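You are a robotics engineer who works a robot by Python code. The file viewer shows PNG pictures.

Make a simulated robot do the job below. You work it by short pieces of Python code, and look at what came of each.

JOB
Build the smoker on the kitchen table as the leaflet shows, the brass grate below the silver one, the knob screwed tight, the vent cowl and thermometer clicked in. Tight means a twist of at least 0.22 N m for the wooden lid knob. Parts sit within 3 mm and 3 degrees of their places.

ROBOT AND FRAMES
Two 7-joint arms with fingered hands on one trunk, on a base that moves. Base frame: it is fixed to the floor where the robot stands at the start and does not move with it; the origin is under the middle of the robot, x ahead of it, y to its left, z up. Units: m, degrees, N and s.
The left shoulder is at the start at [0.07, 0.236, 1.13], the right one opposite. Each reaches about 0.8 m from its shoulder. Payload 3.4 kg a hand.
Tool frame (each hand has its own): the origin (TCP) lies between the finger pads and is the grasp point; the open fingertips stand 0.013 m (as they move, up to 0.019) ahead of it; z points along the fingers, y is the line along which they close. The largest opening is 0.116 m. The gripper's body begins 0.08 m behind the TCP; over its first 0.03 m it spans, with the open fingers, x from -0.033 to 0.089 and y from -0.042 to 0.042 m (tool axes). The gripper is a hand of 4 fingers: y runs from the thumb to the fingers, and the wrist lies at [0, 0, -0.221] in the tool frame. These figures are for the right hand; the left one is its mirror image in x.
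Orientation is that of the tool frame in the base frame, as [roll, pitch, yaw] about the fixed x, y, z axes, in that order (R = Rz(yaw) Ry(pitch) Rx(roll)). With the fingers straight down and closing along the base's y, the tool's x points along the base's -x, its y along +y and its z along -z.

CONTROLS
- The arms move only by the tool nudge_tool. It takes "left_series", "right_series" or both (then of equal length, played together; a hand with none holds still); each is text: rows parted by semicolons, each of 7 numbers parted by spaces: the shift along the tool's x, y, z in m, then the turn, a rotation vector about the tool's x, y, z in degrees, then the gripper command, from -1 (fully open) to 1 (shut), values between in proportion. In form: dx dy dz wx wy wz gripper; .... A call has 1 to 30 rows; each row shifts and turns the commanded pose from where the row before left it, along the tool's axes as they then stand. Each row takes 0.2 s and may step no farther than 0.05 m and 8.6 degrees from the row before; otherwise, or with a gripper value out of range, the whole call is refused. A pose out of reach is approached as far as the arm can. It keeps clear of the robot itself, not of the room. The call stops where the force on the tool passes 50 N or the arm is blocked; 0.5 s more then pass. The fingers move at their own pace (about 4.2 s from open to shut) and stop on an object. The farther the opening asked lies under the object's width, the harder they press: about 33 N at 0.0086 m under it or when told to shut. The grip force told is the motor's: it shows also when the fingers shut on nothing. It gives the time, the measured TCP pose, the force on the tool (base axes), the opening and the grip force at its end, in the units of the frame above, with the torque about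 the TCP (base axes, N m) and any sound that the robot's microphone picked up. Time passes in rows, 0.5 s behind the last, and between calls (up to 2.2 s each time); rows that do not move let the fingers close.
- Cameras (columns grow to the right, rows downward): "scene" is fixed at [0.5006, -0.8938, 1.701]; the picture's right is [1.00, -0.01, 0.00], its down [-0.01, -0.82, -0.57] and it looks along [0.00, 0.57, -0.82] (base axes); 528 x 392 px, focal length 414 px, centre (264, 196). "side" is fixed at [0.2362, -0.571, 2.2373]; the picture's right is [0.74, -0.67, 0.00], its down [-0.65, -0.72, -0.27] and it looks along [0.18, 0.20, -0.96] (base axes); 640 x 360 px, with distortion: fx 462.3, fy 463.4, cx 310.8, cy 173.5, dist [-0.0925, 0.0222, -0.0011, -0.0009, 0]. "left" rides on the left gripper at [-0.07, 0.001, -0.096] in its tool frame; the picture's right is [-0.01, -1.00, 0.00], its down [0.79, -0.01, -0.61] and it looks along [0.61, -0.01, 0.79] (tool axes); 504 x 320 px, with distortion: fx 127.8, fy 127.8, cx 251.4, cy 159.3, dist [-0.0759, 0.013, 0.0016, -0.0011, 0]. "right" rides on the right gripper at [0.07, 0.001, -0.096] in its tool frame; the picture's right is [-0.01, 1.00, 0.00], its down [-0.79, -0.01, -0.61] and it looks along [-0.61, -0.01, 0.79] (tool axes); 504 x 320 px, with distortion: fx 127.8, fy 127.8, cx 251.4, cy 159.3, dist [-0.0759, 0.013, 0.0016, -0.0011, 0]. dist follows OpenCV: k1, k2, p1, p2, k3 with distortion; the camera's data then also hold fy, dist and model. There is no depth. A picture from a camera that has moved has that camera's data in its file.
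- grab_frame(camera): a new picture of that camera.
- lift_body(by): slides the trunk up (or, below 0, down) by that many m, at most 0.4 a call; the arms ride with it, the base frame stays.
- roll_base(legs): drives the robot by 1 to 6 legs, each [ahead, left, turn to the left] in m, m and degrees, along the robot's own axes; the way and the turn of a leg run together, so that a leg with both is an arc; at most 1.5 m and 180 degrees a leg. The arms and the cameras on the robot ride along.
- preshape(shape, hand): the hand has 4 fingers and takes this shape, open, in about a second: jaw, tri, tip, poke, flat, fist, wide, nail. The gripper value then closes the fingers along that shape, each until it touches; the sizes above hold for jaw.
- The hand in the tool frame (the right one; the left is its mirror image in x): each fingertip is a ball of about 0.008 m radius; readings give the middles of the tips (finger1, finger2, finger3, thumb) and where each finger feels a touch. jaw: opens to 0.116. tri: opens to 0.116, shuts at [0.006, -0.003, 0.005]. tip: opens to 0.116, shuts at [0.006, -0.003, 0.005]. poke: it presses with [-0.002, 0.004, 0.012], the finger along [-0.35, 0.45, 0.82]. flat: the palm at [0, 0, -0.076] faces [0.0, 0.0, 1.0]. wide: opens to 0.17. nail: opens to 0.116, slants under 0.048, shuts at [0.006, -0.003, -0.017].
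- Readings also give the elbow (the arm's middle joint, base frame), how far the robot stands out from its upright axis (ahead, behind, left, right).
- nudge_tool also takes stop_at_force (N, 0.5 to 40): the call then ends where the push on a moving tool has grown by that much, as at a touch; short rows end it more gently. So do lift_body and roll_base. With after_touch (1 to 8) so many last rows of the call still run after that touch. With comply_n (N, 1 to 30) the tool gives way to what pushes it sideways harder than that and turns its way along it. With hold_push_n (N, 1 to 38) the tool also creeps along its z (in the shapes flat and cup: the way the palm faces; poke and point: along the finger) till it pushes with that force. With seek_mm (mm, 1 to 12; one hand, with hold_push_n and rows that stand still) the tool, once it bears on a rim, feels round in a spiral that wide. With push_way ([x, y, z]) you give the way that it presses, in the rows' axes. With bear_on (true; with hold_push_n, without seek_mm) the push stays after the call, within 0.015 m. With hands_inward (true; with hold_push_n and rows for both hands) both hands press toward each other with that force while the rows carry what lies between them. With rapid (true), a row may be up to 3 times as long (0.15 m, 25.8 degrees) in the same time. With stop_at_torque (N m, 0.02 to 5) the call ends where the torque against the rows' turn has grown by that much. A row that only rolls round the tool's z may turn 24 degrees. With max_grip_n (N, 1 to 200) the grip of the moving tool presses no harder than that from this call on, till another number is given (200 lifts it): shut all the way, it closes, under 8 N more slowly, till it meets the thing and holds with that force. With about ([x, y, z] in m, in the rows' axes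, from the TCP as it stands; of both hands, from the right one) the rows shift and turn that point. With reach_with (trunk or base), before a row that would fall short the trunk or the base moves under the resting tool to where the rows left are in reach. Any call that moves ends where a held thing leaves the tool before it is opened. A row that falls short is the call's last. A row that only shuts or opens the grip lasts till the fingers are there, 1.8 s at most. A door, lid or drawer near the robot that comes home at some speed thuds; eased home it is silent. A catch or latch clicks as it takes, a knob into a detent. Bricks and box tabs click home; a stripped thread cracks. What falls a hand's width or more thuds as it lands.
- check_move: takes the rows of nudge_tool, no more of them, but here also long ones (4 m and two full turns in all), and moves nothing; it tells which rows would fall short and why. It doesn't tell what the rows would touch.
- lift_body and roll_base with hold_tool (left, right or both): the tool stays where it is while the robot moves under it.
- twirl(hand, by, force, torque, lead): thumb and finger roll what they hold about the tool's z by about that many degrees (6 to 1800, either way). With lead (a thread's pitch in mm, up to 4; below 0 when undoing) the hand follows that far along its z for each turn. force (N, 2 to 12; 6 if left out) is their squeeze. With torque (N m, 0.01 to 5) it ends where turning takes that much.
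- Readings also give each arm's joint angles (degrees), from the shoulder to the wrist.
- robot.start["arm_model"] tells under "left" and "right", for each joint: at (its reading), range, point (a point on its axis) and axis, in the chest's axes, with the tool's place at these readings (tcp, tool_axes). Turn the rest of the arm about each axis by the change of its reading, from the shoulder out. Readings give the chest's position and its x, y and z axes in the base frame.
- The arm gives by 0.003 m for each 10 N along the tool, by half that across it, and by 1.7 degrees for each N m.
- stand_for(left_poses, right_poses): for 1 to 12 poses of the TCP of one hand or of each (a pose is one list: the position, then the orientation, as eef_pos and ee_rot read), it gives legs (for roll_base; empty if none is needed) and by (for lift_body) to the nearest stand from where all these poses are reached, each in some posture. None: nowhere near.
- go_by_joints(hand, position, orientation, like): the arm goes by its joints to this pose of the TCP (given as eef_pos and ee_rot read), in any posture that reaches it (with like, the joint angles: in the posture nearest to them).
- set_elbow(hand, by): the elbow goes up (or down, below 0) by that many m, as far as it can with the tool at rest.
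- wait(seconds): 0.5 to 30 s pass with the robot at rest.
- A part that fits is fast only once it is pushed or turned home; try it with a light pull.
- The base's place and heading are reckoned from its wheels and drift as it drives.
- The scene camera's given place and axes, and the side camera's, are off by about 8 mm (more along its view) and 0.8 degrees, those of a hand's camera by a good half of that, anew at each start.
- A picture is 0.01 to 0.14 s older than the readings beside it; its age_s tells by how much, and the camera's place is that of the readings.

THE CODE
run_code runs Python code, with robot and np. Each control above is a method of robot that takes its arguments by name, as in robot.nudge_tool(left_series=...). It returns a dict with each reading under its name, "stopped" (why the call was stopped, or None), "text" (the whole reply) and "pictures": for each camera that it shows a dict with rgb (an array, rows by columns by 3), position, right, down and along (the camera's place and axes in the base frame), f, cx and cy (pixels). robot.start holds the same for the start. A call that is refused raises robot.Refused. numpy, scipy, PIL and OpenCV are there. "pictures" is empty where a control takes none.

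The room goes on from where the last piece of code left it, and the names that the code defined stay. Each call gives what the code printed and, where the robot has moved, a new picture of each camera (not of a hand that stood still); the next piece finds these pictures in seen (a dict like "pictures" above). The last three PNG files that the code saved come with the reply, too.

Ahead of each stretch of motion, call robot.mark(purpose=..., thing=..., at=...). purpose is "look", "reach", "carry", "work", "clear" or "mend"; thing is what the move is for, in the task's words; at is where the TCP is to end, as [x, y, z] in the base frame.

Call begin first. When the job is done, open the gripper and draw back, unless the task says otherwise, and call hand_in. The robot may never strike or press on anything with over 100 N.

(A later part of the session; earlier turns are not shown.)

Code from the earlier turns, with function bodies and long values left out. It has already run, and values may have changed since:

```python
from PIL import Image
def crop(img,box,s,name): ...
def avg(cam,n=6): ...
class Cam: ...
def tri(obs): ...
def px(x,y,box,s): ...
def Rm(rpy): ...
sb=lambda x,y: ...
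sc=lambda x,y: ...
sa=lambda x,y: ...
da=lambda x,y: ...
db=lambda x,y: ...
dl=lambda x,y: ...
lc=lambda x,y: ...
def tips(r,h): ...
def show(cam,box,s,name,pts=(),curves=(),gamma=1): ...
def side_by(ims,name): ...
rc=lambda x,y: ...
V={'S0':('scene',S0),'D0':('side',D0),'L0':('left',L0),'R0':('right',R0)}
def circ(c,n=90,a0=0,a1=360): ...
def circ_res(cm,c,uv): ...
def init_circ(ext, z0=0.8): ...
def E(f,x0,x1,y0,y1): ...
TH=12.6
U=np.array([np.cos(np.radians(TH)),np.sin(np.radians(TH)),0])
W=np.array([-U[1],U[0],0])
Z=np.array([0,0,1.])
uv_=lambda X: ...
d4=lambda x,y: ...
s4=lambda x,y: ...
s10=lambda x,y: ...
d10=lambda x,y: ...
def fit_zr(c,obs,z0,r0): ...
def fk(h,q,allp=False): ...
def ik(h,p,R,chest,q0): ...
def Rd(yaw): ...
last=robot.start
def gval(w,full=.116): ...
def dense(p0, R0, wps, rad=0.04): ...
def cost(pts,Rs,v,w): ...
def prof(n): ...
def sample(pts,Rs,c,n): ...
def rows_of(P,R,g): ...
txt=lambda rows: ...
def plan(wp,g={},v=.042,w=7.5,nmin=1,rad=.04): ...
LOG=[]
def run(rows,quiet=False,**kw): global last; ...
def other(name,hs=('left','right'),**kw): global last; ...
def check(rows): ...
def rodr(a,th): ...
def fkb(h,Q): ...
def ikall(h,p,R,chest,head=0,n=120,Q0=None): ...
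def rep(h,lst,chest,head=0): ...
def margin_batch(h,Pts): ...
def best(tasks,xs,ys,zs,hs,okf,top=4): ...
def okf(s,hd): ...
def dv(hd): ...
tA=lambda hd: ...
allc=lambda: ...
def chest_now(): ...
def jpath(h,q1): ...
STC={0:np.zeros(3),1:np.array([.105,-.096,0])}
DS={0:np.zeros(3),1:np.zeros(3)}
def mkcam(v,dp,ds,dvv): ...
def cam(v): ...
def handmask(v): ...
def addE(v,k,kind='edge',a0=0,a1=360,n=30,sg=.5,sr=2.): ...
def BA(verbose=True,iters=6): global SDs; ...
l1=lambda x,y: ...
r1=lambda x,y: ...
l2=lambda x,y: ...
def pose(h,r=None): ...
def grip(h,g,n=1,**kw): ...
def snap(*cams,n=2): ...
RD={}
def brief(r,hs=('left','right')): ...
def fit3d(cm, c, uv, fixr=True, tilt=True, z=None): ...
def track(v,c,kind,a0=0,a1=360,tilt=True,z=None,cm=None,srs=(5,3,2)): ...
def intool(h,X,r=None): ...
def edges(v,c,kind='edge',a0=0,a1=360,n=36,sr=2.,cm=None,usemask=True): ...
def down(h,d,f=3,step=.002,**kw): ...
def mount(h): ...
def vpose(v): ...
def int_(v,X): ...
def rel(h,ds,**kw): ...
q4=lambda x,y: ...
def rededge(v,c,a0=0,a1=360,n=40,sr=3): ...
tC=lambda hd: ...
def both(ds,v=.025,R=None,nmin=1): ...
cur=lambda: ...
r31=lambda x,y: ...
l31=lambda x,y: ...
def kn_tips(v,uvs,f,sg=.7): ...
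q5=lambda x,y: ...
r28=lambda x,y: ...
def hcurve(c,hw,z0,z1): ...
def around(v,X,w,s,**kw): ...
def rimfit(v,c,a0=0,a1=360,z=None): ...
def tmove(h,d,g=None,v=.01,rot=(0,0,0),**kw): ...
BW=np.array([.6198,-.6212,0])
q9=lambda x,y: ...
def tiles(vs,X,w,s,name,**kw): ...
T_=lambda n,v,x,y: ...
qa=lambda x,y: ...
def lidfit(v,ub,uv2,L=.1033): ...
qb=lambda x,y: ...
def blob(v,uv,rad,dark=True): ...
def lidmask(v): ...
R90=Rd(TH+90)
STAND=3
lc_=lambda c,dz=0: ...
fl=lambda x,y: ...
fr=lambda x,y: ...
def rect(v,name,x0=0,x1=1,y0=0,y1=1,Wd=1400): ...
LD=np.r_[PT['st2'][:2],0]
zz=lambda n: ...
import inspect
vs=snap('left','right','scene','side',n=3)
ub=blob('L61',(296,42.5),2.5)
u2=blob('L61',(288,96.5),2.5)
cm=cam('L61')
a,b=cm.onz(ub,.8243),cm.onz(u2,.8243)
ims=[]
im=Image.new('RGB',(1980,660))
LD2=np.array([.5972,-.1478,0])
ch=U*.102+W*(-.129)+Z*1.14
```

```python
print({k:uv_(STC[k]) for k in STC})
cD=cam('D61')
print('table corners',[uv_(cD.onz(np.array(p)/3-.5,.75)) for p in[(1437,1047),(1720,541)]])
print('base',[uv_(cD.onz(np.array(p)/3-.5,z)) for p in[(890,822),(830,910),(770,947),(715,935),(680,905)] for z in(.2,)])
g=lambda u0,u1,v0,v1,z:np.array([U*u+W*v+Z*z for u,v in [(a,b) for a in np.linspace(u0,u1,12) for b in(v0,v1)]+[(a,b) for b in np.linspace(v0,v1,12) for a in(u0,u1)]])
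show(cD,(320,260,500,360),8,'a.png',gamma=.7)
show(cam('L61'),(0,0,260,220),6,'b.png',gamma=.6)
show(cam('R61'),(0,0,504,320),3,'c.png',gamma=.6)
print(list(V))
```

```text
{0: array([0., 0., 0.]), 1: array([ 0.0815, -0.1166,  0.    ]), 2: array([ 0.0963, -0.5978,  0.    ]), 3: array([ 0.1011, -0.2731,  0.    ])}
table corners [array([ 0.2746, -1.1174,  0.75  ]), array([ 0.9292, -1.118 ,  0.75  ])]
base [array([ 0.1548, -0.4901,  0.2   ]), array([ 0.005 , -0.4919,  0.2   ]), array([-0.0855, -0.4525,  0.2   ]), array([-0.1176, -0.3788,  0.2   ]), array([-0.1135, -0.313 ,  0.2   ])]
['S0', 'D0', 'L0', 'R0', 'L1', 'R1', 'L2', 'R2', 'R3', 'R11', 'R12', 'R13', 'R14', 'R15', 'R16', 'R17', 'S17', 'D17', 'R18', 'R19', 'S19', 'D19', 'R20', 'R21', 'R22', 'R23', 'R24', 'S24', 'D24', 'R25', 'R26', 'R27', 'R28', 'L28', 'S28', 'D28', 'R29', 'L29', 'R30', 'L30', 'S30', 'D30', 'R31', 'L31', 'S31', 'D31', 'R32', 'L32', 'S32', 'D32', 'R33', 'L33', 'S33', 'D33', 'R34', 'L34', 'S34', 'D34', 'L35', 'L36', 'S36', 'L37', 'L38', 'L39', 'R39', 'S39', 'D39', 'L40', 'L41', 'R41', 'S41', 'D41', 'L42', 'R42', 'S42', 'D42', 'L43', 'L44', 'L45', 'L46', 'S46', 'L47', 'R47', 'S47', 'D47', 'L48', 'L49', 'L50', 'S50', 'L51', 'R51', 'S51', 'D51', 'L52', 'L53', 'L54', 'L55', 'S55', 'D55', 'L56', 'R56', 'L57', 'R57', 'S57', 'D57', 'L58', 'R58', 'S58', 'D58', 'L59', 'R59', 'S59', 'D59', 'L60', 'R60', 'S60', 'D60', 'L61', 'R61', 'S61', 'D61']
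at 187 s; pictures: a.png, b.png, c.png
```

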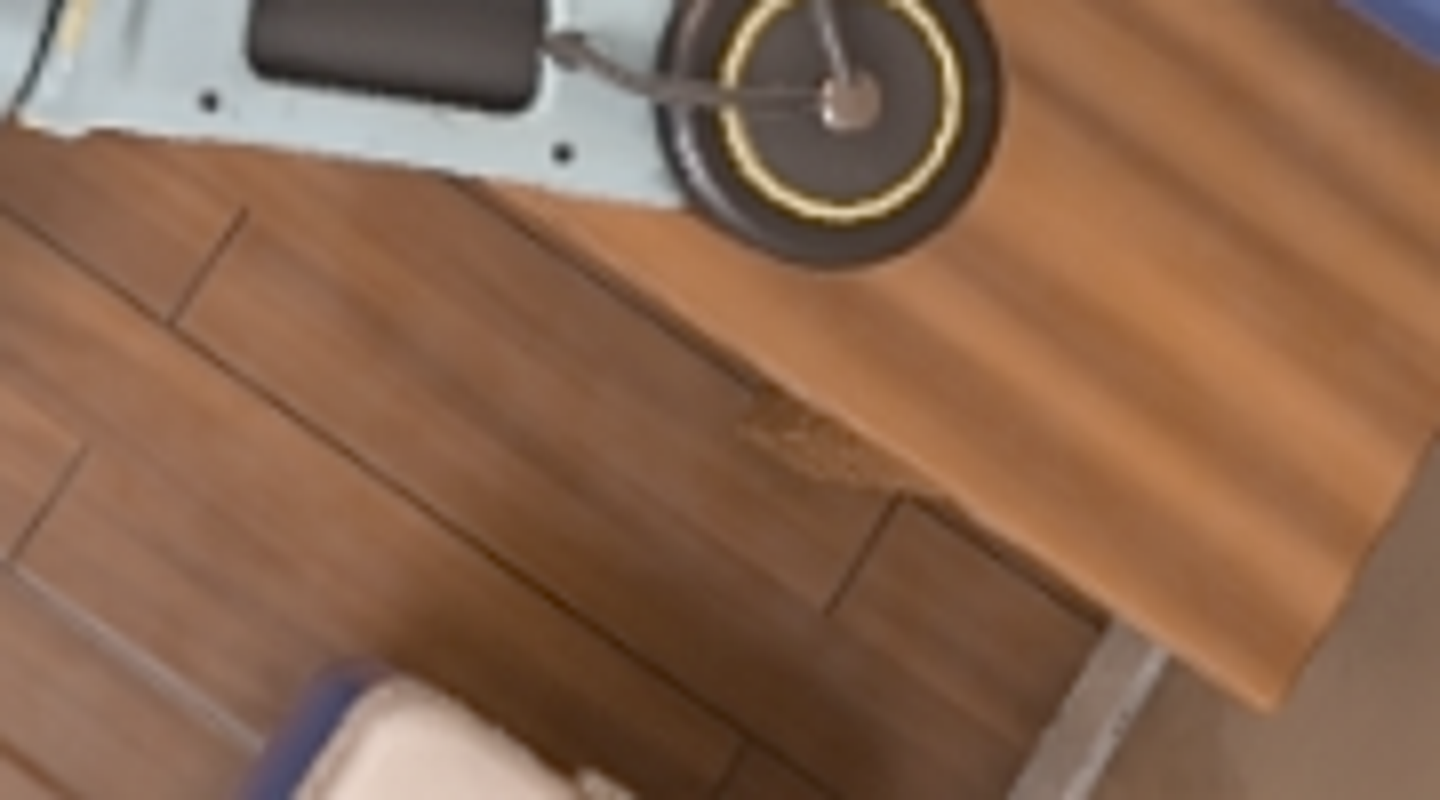

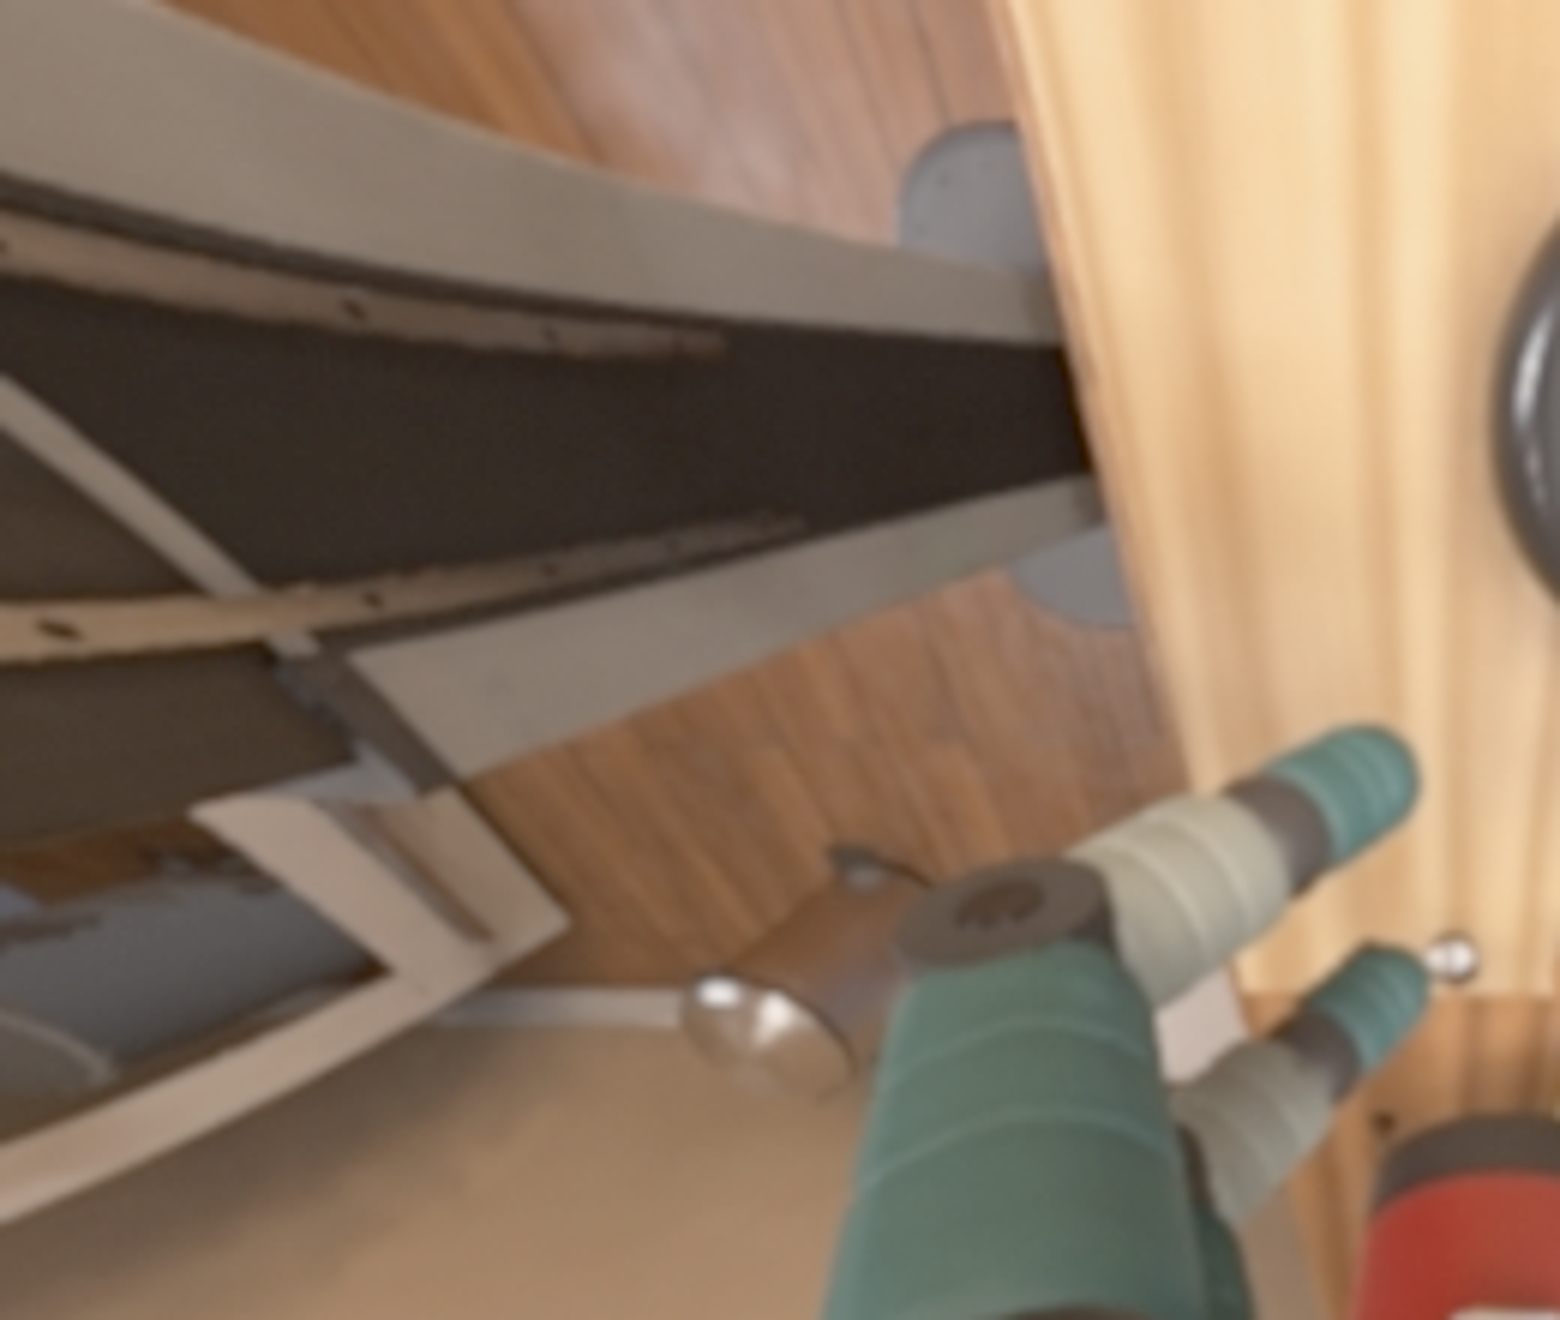

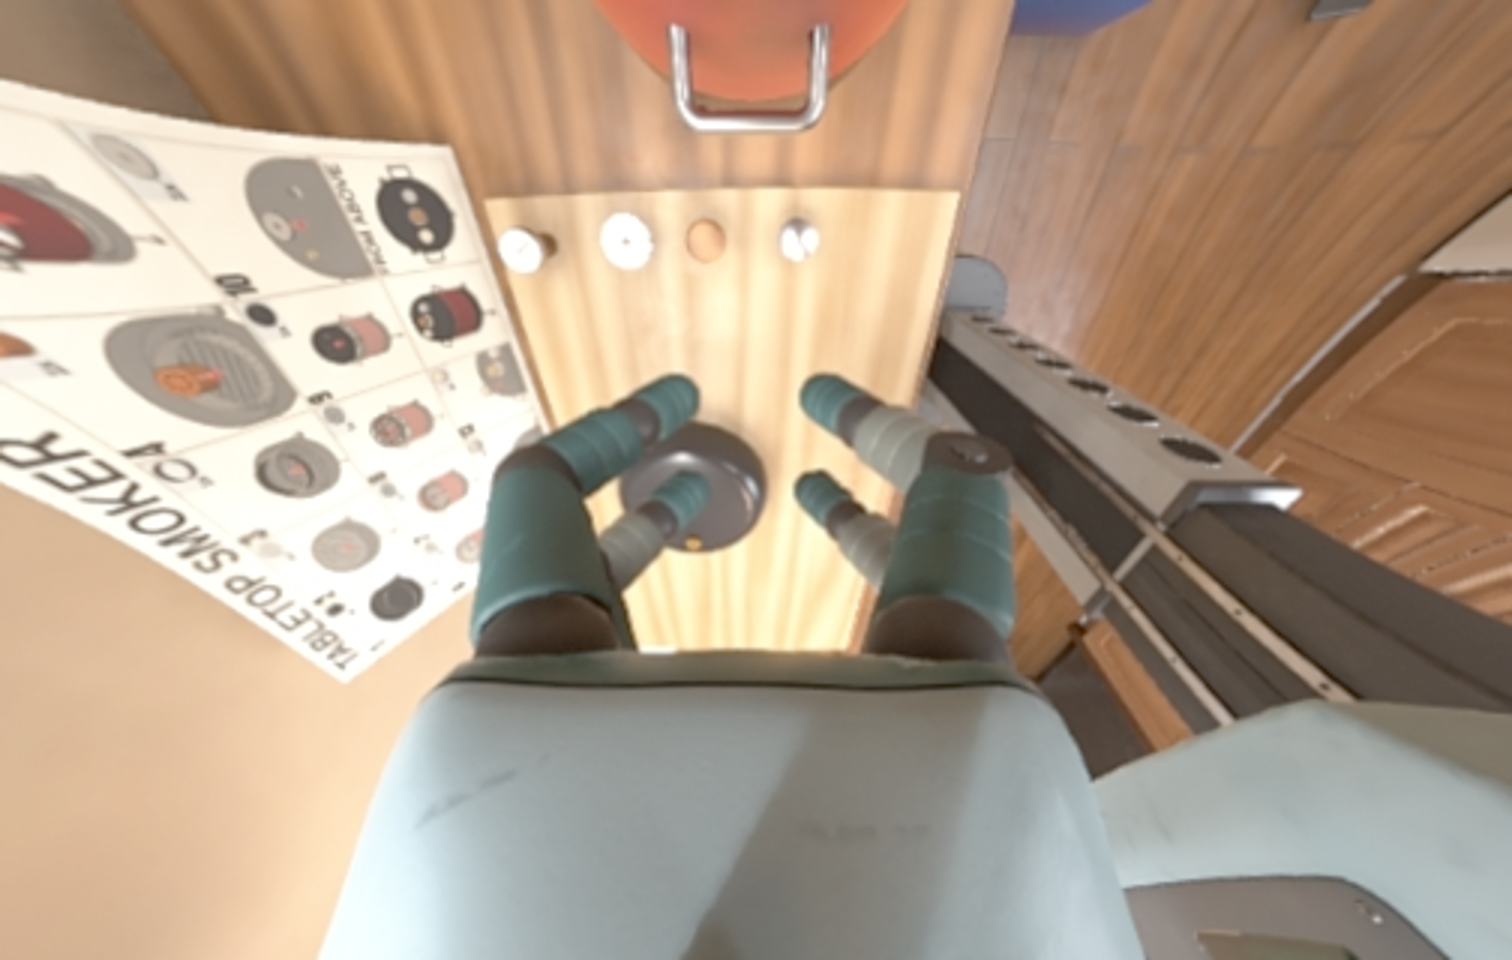

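```python
print('pedal',uv_(cam('L61').onz(np.array([860,845])/6-.5,.03)),uv_(cam('R61').onz(np.array([1340,18])/3-.5,.03)))
print('cooler',[uv_(cD.onz(np.array(p)/8+[320,260],z)) for p,z in[((320,680),0),((240,790),0),((370,690),.33)]])
robot.mark(purpose='mend',thing='lid',at=list(map(float,LD2+W*.1245+Z*.781)))
other('roll_base',legs=[[-.003,.135,0]])
prev=STAND; STAND+=1; STC[STAND]=np.r_[last['robot x, y, heading'][:2],0]; DS[STAND]=DS[prev].copy(); print(uv_(STC[STAND]),last['robot x, y, heading'])
if not last['stopped']:
    other('lift_body',by=-.115)
    rows=plan({'left':[(LD2+W*.127+Z*.875,R90),(LD2+W*.127+Z*.835,R90)],'right':[(LD2-W*.127+Z*.875,R90),(LD2-W*.127+Z*.835,R90)]},v=.035)
    check(rows)
```

```text
pedal [-0.6687 -0.8973  0.03  ] [-0.7143 -0.8912  0.03  ]
cooler [array([ 0.0623, -0.9087,  0.    ]), array([-0.0142, -0.9048,  0.    ]), array([ 0.0789, -0.887 ,  0.33  ])]
t 189.1 stopped: None {}
  left world [ 0.4964 -0.0844  1.0624] {'ee_rot': [-179.9, 0.0, -77.0], 'ft_force': [-0.7, -0.5, 0.5], 'ft_torque': [-0.01, -0.02, 0.01], 'grip_width': 0.0303, 'finger_force': 0.0, 'fingertips': [[-0.0187, 0.0231, 0.0039], [0.0191, 0.0229, 0.0052], [0.0187, -0.0228, 0.0034], [-0.018, -0.0225, 0.0047]], 'joint angles': [92.9, 9.7, -86.8, 101.2, -86.7, 93.0, 92.1]}
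  right world [ 0.5399 -0.2759  1.061 ] {'ee_rot': [180.0, 0.2, -77.0], 'ft_force': [0.5, 0.6, 0.5], 'ft_torque': [0.0, -0.01, 0.03], 'grip_width': 0.0318, 'finger_force': 0.0, 'fingertips': [[0.0185, 0.023, 0.0049], [-0.0179, 0.0229, 0.0034], [-0.0196, -0.0236, 0.0039], [0.0187, -0.0237, 0.004]], 'joint angles': [74.9, 70.7, -67.3, 129.8, -88.5, 99.4, 57.8]}
[ 0.0956 -0.1401  0.    ] [0.1239, -0.1159, 12.4]
t 191.0 stopped: None {}
  left world [ 0.4963 -0.0849  0.9487] {'ee_rot': [-179.9, 0.0, -77.0], 'ft_force': [-0.1, 0.4, -0.1], 'ft_torque': [-0.02, 0.01, 0.01], 'grip_width': 0.0303, 'finger_force': 0.1, 'fingertips': [[-0.0187, 0.0231, 0.0039], [0.0191, 0.0229, 0.0052], [0.0187, -0.0228, 0.0034], [-0.018, -0.0225, 0.0047]], 'joint angles': [93.2, 9.8, -86.7, 101.1, -86.4, 93.1, 92.0]}
  right world [ 0.5422 -0.2755  0.9466] {'ee_rot': [-179.9, 0.2, -77.0], 'ft_force': [0.7, -0.5, -0.9], 'ft_torque': [0.0, -0.03, 0.01], 'grip_width': 0.0318, 'finger_force': 0.0, 'fingertips': [[0.0185, 0.023, 0.0049], [-0.0179, 0.0229, 0.0034], [-0.0196, -0.0236, 0.0039], [0.0187, -0.0237, 0.004]], 'joint angles': [76.0, 70.7, -68.0, 129.7, -88.0, 99.5, 57.8]}
7 rows: every row is in reach
left fingertips at the last pose, as now bent (base frame): [[0.542, -0.009, 0.83], [0.55, -0.046, 0.829], [0.595, -0.036, 0.83], [0.587, 0.001, 0.829]]
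right fingertips at the last pose, as now bent (base frame): [[0.604, -0.294, 0.83], [0.596, -0.257, 0.831], [0.64, -0.247, 0.831], [0.649, -0.284, 0.831]]
at 191 s; pictures: scene, right, left, side
```

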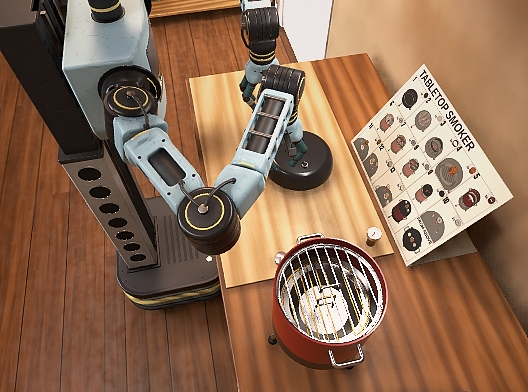

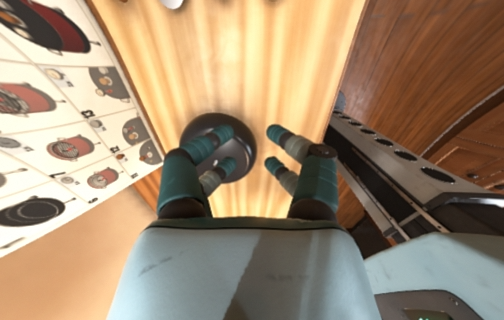

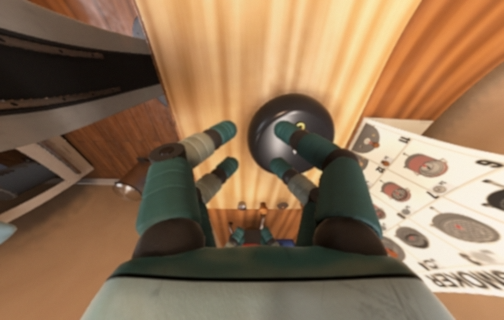

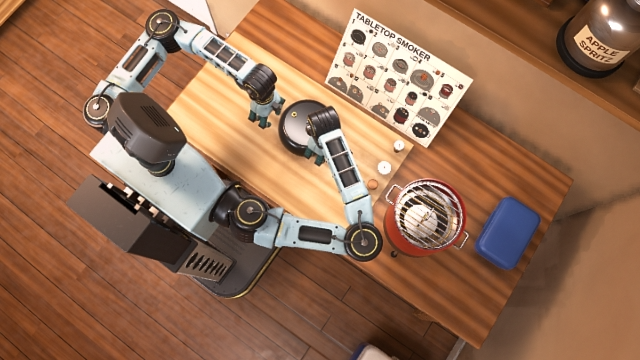

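```python
robot.mark(purpose='reach',thing='lid',at=list(map(float,LD2+W*.1245+Z*.781)))
run(rows)
vs=snap('left','right','scene','side',n=3)
ims=[show(cam(v),(120,60,390,240),4,None,curves=lc_(LD2)) for v in vs[:2]]; side_by(ims,'a.png')
ims=[show(cam(v),(120,60,390,240),4,None,curves=lc_(LD)) for v in ('L56','R56')]; side_by(ims,'b.png')
tiles(vs[2:],LD2+Z*.8,45,8,'c.png',curves=lc_(LD2))
print(RD['L56']['left_eef_pos'],RD['L57']['left_eef_pos'],RD['L58']['left_eef_pos'],RD['L59']['left_eef_pos'])
```

```text
t 193.9 stopped: None {}
  left world [ 0.5695 -0.0223  0.8339] {'ee_rot': [-179.9, 0.0, -77.4], 'ft_force': [0.5, -0.1, 0.6], 'ft_torque': [0.0, 0.02, -0.02], 'grip_width': 0.0303, 'finger_force': 0.0, 'fingertips': [[-0.0187, 0.0231, 0.0039], [0.0191, 0.0229, 0.0052], [0.0187, -0.0228, 0.0034], [-0.018, -0.0225, 0.0047]], 'joint angles': [83.1, 14.5, -95.7, 88.0, -96.7, 82.3, 74.3], "joints allow a turn about the tool's z of": [240.0, -100.0]}
  right world [ 0.6212 -0.2711  0.8349] {'ee_rot': [179.7, -0.2, -77.5], 'ft_force': [-0.7, -0.5, -0.1], 'ft_torque': [-0.03, 0.02, -0.02], 'grip_width': 0.0318, 'finger_force': 0.0, 'fingertips': [[0.0185, 0.023, 0.0049], [-0.0179, 0.0229, 0.0034], [-0.0196, -0.0236, 0.0039], [0.0187, -0.0237, 0.004]], 'joint angles': [66.3, 60.1, -75.6, 108.1, -103.1, 87.9, 46.8], "joints allow a turn about the tool's z of": [130.0, -220.0]}
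['L62', 'R62', 'S62', 'D62']
[0.5886, 0.0507, 0.8343] [0.59, 0.0525, 0.8353] [0.5911, 0.0421, 0.7795] [0.5904, 0.041, 0.8022]
at 194 s; pictures: scene, right, left, side, c.png.png
```

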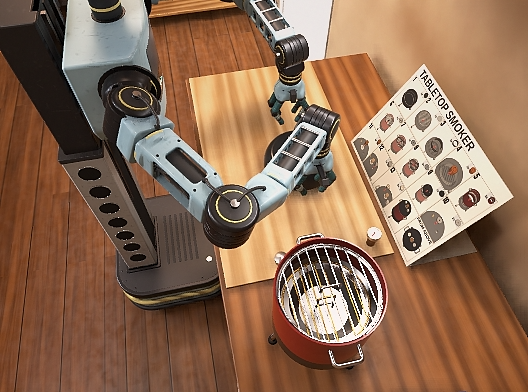

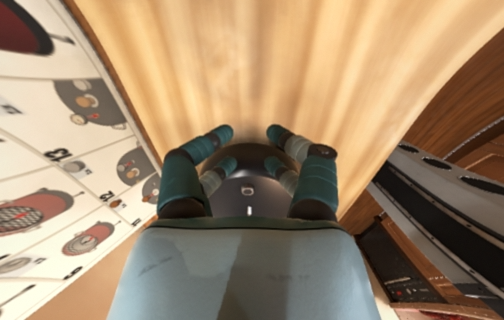

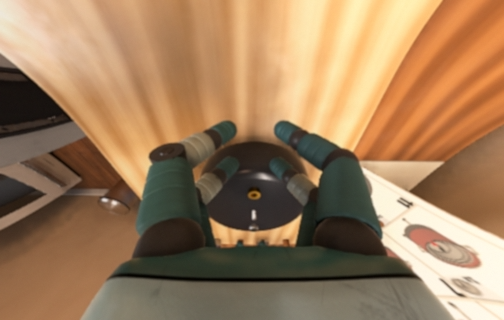

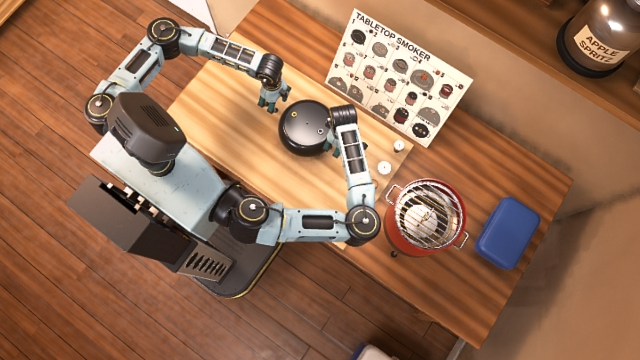

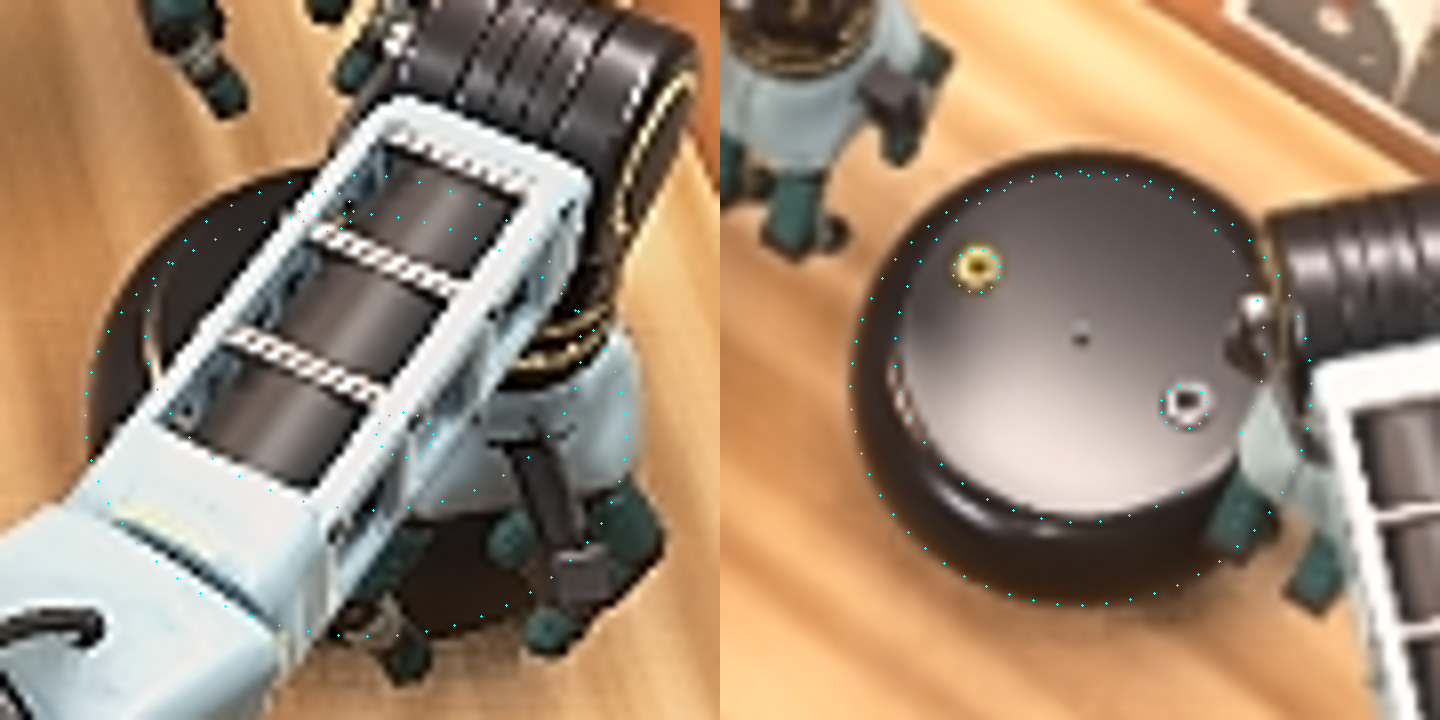

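```python
ims=[show(cam(v),(170,110,340,240),6,None,curves=lc_(LD2),pts=[LD2+Z*.816,LD2+Z*.83],gamma=.7) for v in vs[:2]]; side_by(ims,'a')
ims=[show(cam(v),(170,110,340,260),6,None,gamma=.6) for v in ('L58','R58')]; side_by(ims,'b')
ims=[show(cam(v),(170,110,340,260),6,None,gamma=.6) for v in ('L59','R59')]; side_by(ims,'c')
```

```text
Traceback (most recent call last):
  File "code90", line 1, in <module>
    ims=[show(cam(v),(170,110,340,240),6,None,curves=lc_(LD2),pts=[LD2+Z*.816,LD2+Z*.83],gamma=.7) for v in vs[:2]]; side_by(ims,'a')
                                                                                                                     ~~~~~~~^^^^^^^^^
  File "code4", line 61, in side_by
    o.save(name)
    ~~~~~~^^^^^^
ValueError: unknown file extension:
at 194 s; pictures: none, as the robot has not moved
```

```python
ims=[show(cam(v),(170,110,340,240),6,None,curves=lc_(LD2),pts=[LD2+Z*.816,LD2+Z*.83],gamma=.7) for v in vs[:2]]; side_by(ims,'a.png')
ims=[show(cam(v),(170,110,340,260),6,None,gamma=.6) for v in ('L58','R58')]; side_by(ims,'b.png')
ims=[show(cam(v),(170,110,340,260),6,None,gamma=.6) for v in ('L59','R59')]; side_by(ims,'c.png')
```

```text
at 194 s; pictures: none, as the robot has not moved
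```

```python
import os
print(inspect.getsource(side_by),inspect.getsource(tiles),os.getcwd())
for n in 'abc': Image.open(n+'.png').copy().save('n'+n+'.png'); print(Image.open(n+'.png').size)
```

```text
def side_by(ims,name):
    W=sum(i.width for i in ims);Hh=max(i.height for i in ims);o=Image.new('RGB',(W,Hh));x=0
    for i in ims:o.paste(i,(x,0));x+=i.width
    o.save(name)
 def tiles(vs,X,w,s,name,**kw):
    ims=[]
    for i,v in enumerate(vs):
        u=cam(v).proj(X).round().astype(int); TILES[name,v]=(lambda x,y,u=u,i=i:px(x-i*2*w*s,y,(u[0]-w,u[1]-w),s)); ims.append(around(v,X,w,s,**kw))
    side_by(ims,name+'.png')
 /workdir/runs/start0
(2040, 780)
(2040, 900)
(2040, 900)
at 194 s; pictures: none, as the robot has not moved
```

```python
for n in 'abc':
    im=Image.open(n+'.png'); im.resize((1700,im.height*5//6),Image.BICUBIC).save('n'+n+'.png')
```

```text
at 194 s; pictures: na.png, nb.png, nc.png
```

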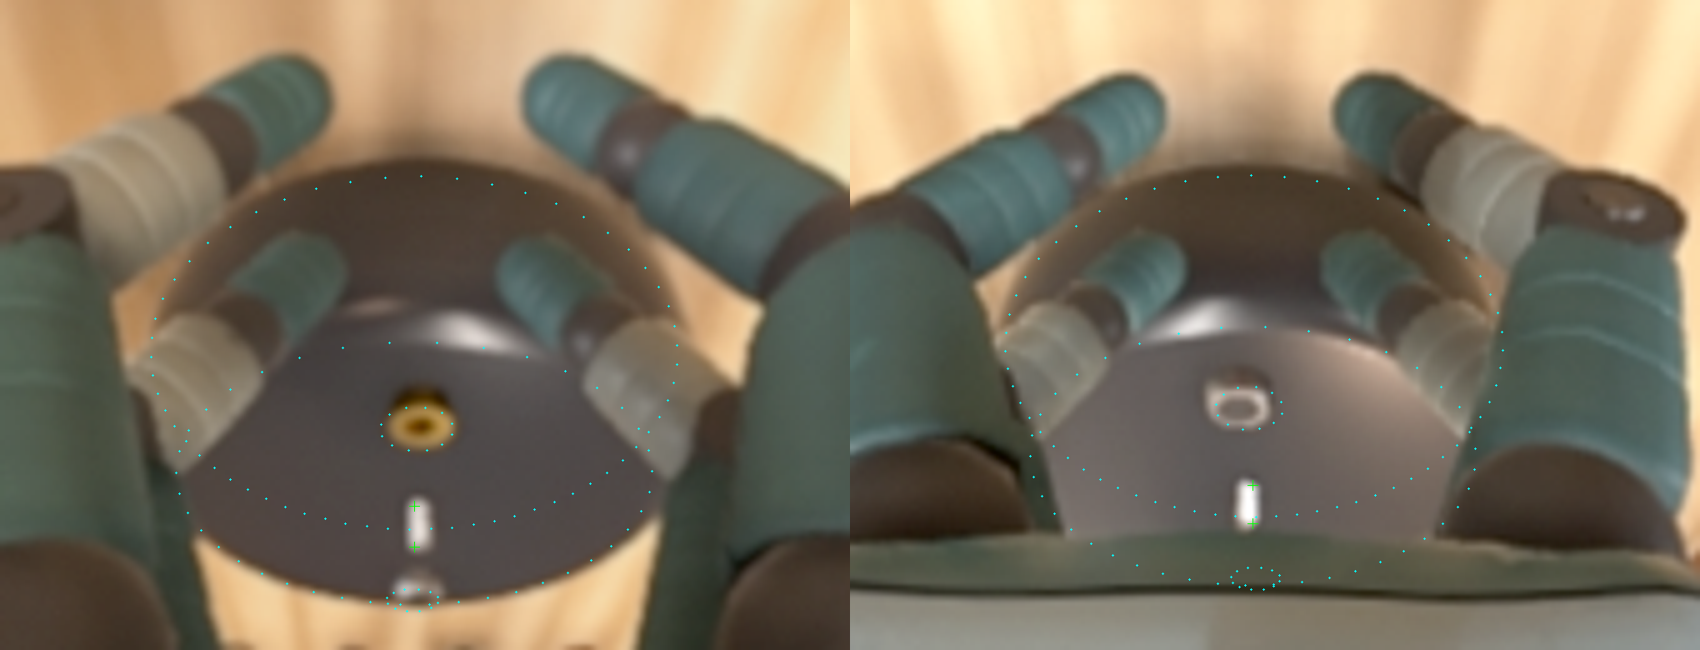

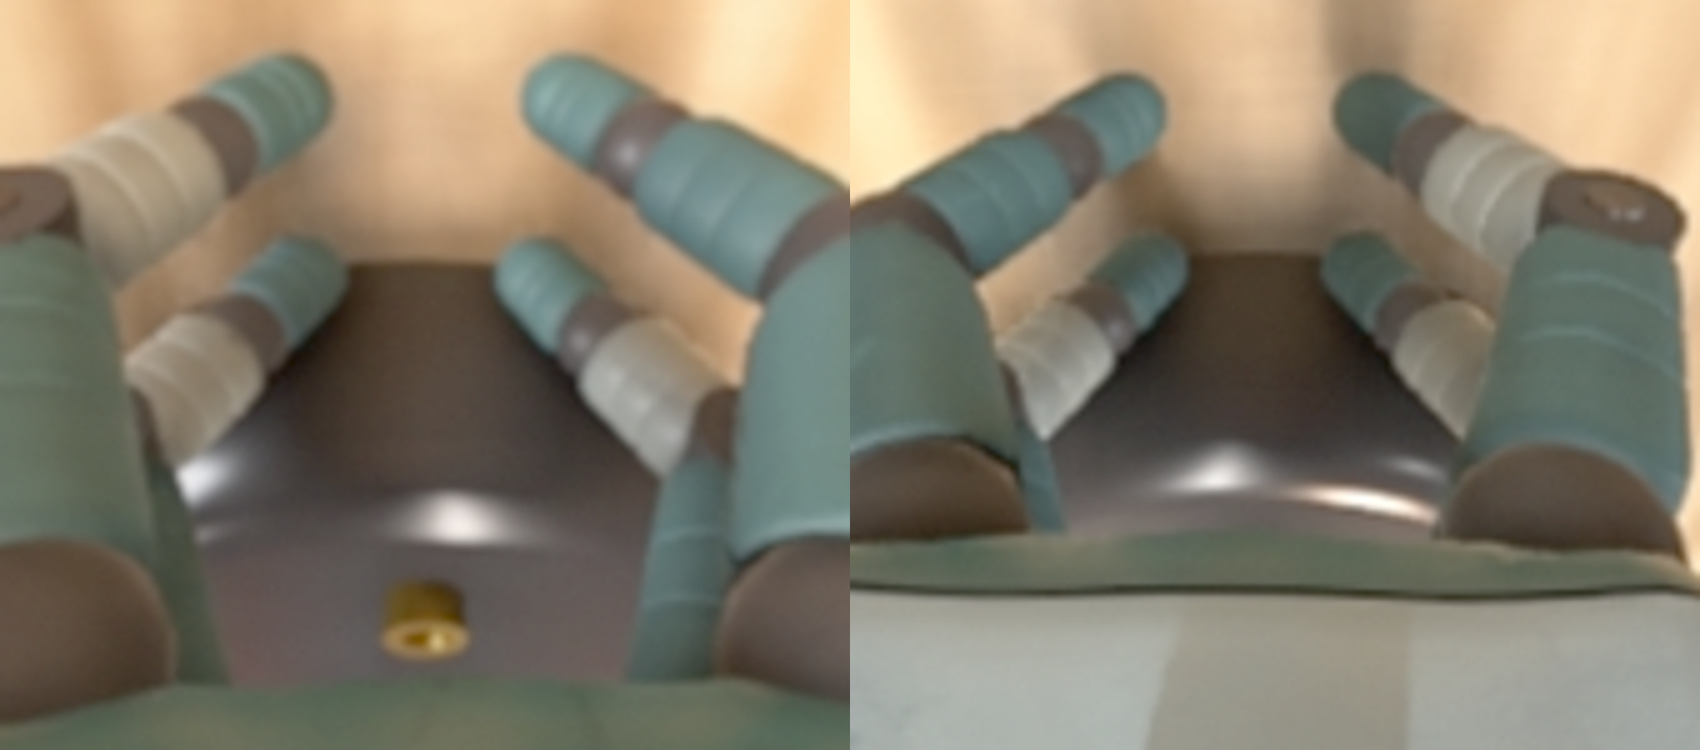

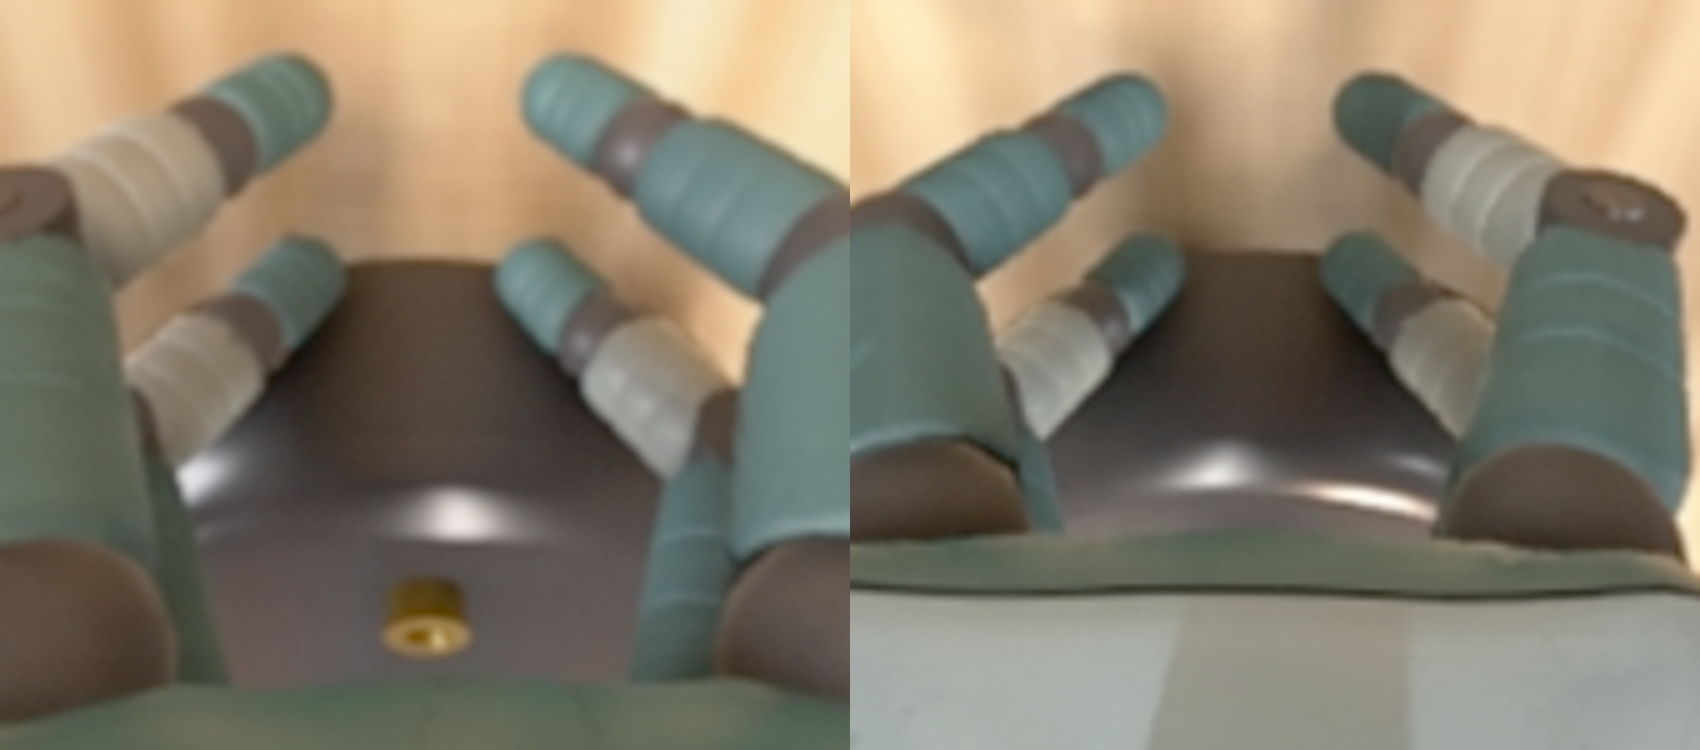

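```python
LD2=LD2+U*.0013
rows=plan({'left':[(LD2+W*.1245+Z*.779,R90)],'right':[(LD2-W*.1245+Z*.779,R90)]},v=.016)
run(rows,quiet=True)
def st(*hs):
    print('t',last['clock'],last['stopped'],[l for l in last['text'].split('\n') if not l.startswith(('left','right','chest','robot','stands','trunk','clock'))])
    for h in hs or('left','right'): print(' ',h,'uv',uv_(pose(h)[0]),last[h+'_ee_rot'],'F(uvz)',uv_(np.array(last[h+'_ft_force'])).round(1),'T',last[h+'_ft_torque'],'w',last[h+'_grip_width'],last[h+'_finger_force'],last[h+'_joint angles'],[l for l in last['text'].split('\n') if l.startswith(h) and 'touch' in l])
st()
HP=dict(hold_push_n=22,hands_inward=True,about=[-.12,0,0])
if min(pose('left')[0][2],pose('right')[0][2])>.7755:
    robot.mark(purpose='carry',thing='lid',at=list(map(float,BW+W*.12+Z*1.021)))
    run(zz(6),quiet=True,**HP); st(); va=snap('left','right',n=3)
    other('lift_body',hs=(),by=.012); st(); vb=snap('left','right',n=3)
    other('wait',hs=(),seconds=3); st(); vc=snap('left','right',n=3)
    side_by([show(cam(v[0]),(215,140,295,260),7,None,gamma=.6) for v in (va,vb,vc)],'a.png')
    side_by([show(cam(v[1]),(215,140,295,260),7,None,gamma=.6) for v in (va,vb,vc)],'b.png')
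```

```text
t 195.7 None []
  left uv [ 0.5523 -0.1496  0.7801] [-179.9, 0.0, -77.4] F(uvz) [-0.2  0.2  0. ] T [-0.01, -0.02, 0.0] w 0.0302 0.1 [78.1, 12.0, -99.1, 83.0, -100.7, 77.2, 73.1] ['left_touch: [-, -, [0.0264, -0.0216, 0.0044], -]']
  right uv [ 0.5531 -0.3987  0.779 ] [-179.6, 0.3, -77.5] F(uvz) [ 1.2  0.  -1. ] T [-0.01, 0.0, 0.0] w 0.0318 0.0 [61.2, 57.5, -78.2, 103.1, -108.0, 80.7, 45.5] []
t 197.4 None []
  left uv [ 0.5517 -0.1527  0.7809] [179.7, 0.7, -77.0] F(uvz) [ 0.2 22.7  1.1] T [0.02, 0.13, -0.05] w 0.03 0.1 [78.0, 10.3, -98.9, 80.9, -100.3, 78.0, 73.1] ['left_touch: [-, [0.024, 0.0232, 0.0052], [0.0246, -0.0243, 0.0035], -]']
  right uv [ 0.5539 -0.3948  0.7812] [-179.9, -0.3, -77.3] F(uvz) [ -0.  -20.2   3.6] T [0.0, 0.0, 0.06] w 0.0305 0.0 [61.4, 56.5, -78.3, 103.1, -108.5, 81.5, 46.1] ['right_touch: [-, [-0.0246, 0.0241, 0.0046], [-0.0248, -0.0229, 0.0054], -]']
['L63', 'R63']
t 198.3 stopped: None {}
t 198.3 None []
  left uv [ 0.5522 -0.1545  0.7902] [179.8, 0.9, -77.0] F(uvz) [-0.2 20.  -2. ] T [0.15, 0.04, 0.01] w 0.0293 0.0 [77.6, 10.2, -99.1, 80.9, -100.8, 77.9, 73.2] ['left_touch: [-, [0.024, 0.0224, 0.0049], [0.0235, -0.024, 0.0048], -]']
  right uv [ 0.5524 -0.3936  0.7898] [-179.9, -0.7, -77.3] F(uvz) [ -0.5 -19.5  -2.1] T [-0.13, -0.03, 0.07] w 0.0312 0.1 [60.9, 56.4, -78.5, 103.1, -109.1, 81.3, 46.4] ['right_touch: [-, [-0.0238, 0.0245, 0.005], [-0.0235, -0.0234, 0.0058], -]']
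['L64', 'R64']
t 201.4 stopped: None {}
t 201.4 None []
  left uv [ 0.5523 -0.1545  0.7902] [179.8, 0.9, -77.0] F(uvz) [ 0.5 21.  -2.6] T [0.18, 0.05, -0.02] w 0.0298 0.1 [77.6, 10.2, -99.1, 80.9, -100.8, 77.9, 73.3] ['left_touch: [-, [0.025, 0.0229, 0.0055], [0.0238, -0.0239, 0.005], -]']
  right uv [ 0.5526 -0.3937  0.7898] [-179.9, -0.7, -77.3] F(uvz) [  1.5 -21.   -2.3] T [-0.15, -0.08, 0.03] w 0.0312 0.1 [60.9, 56.4, -78.5, 103.1, -109.1, 81.3, 46.4] ['right_touch: [-, [-0.0244, 0.024, 0.0058], [-0.0244, -0.0229, 0.0049], -]']
['L65', 'R65']
at 201 s; pictures: scene, right, left, side, a.png, b.png
```

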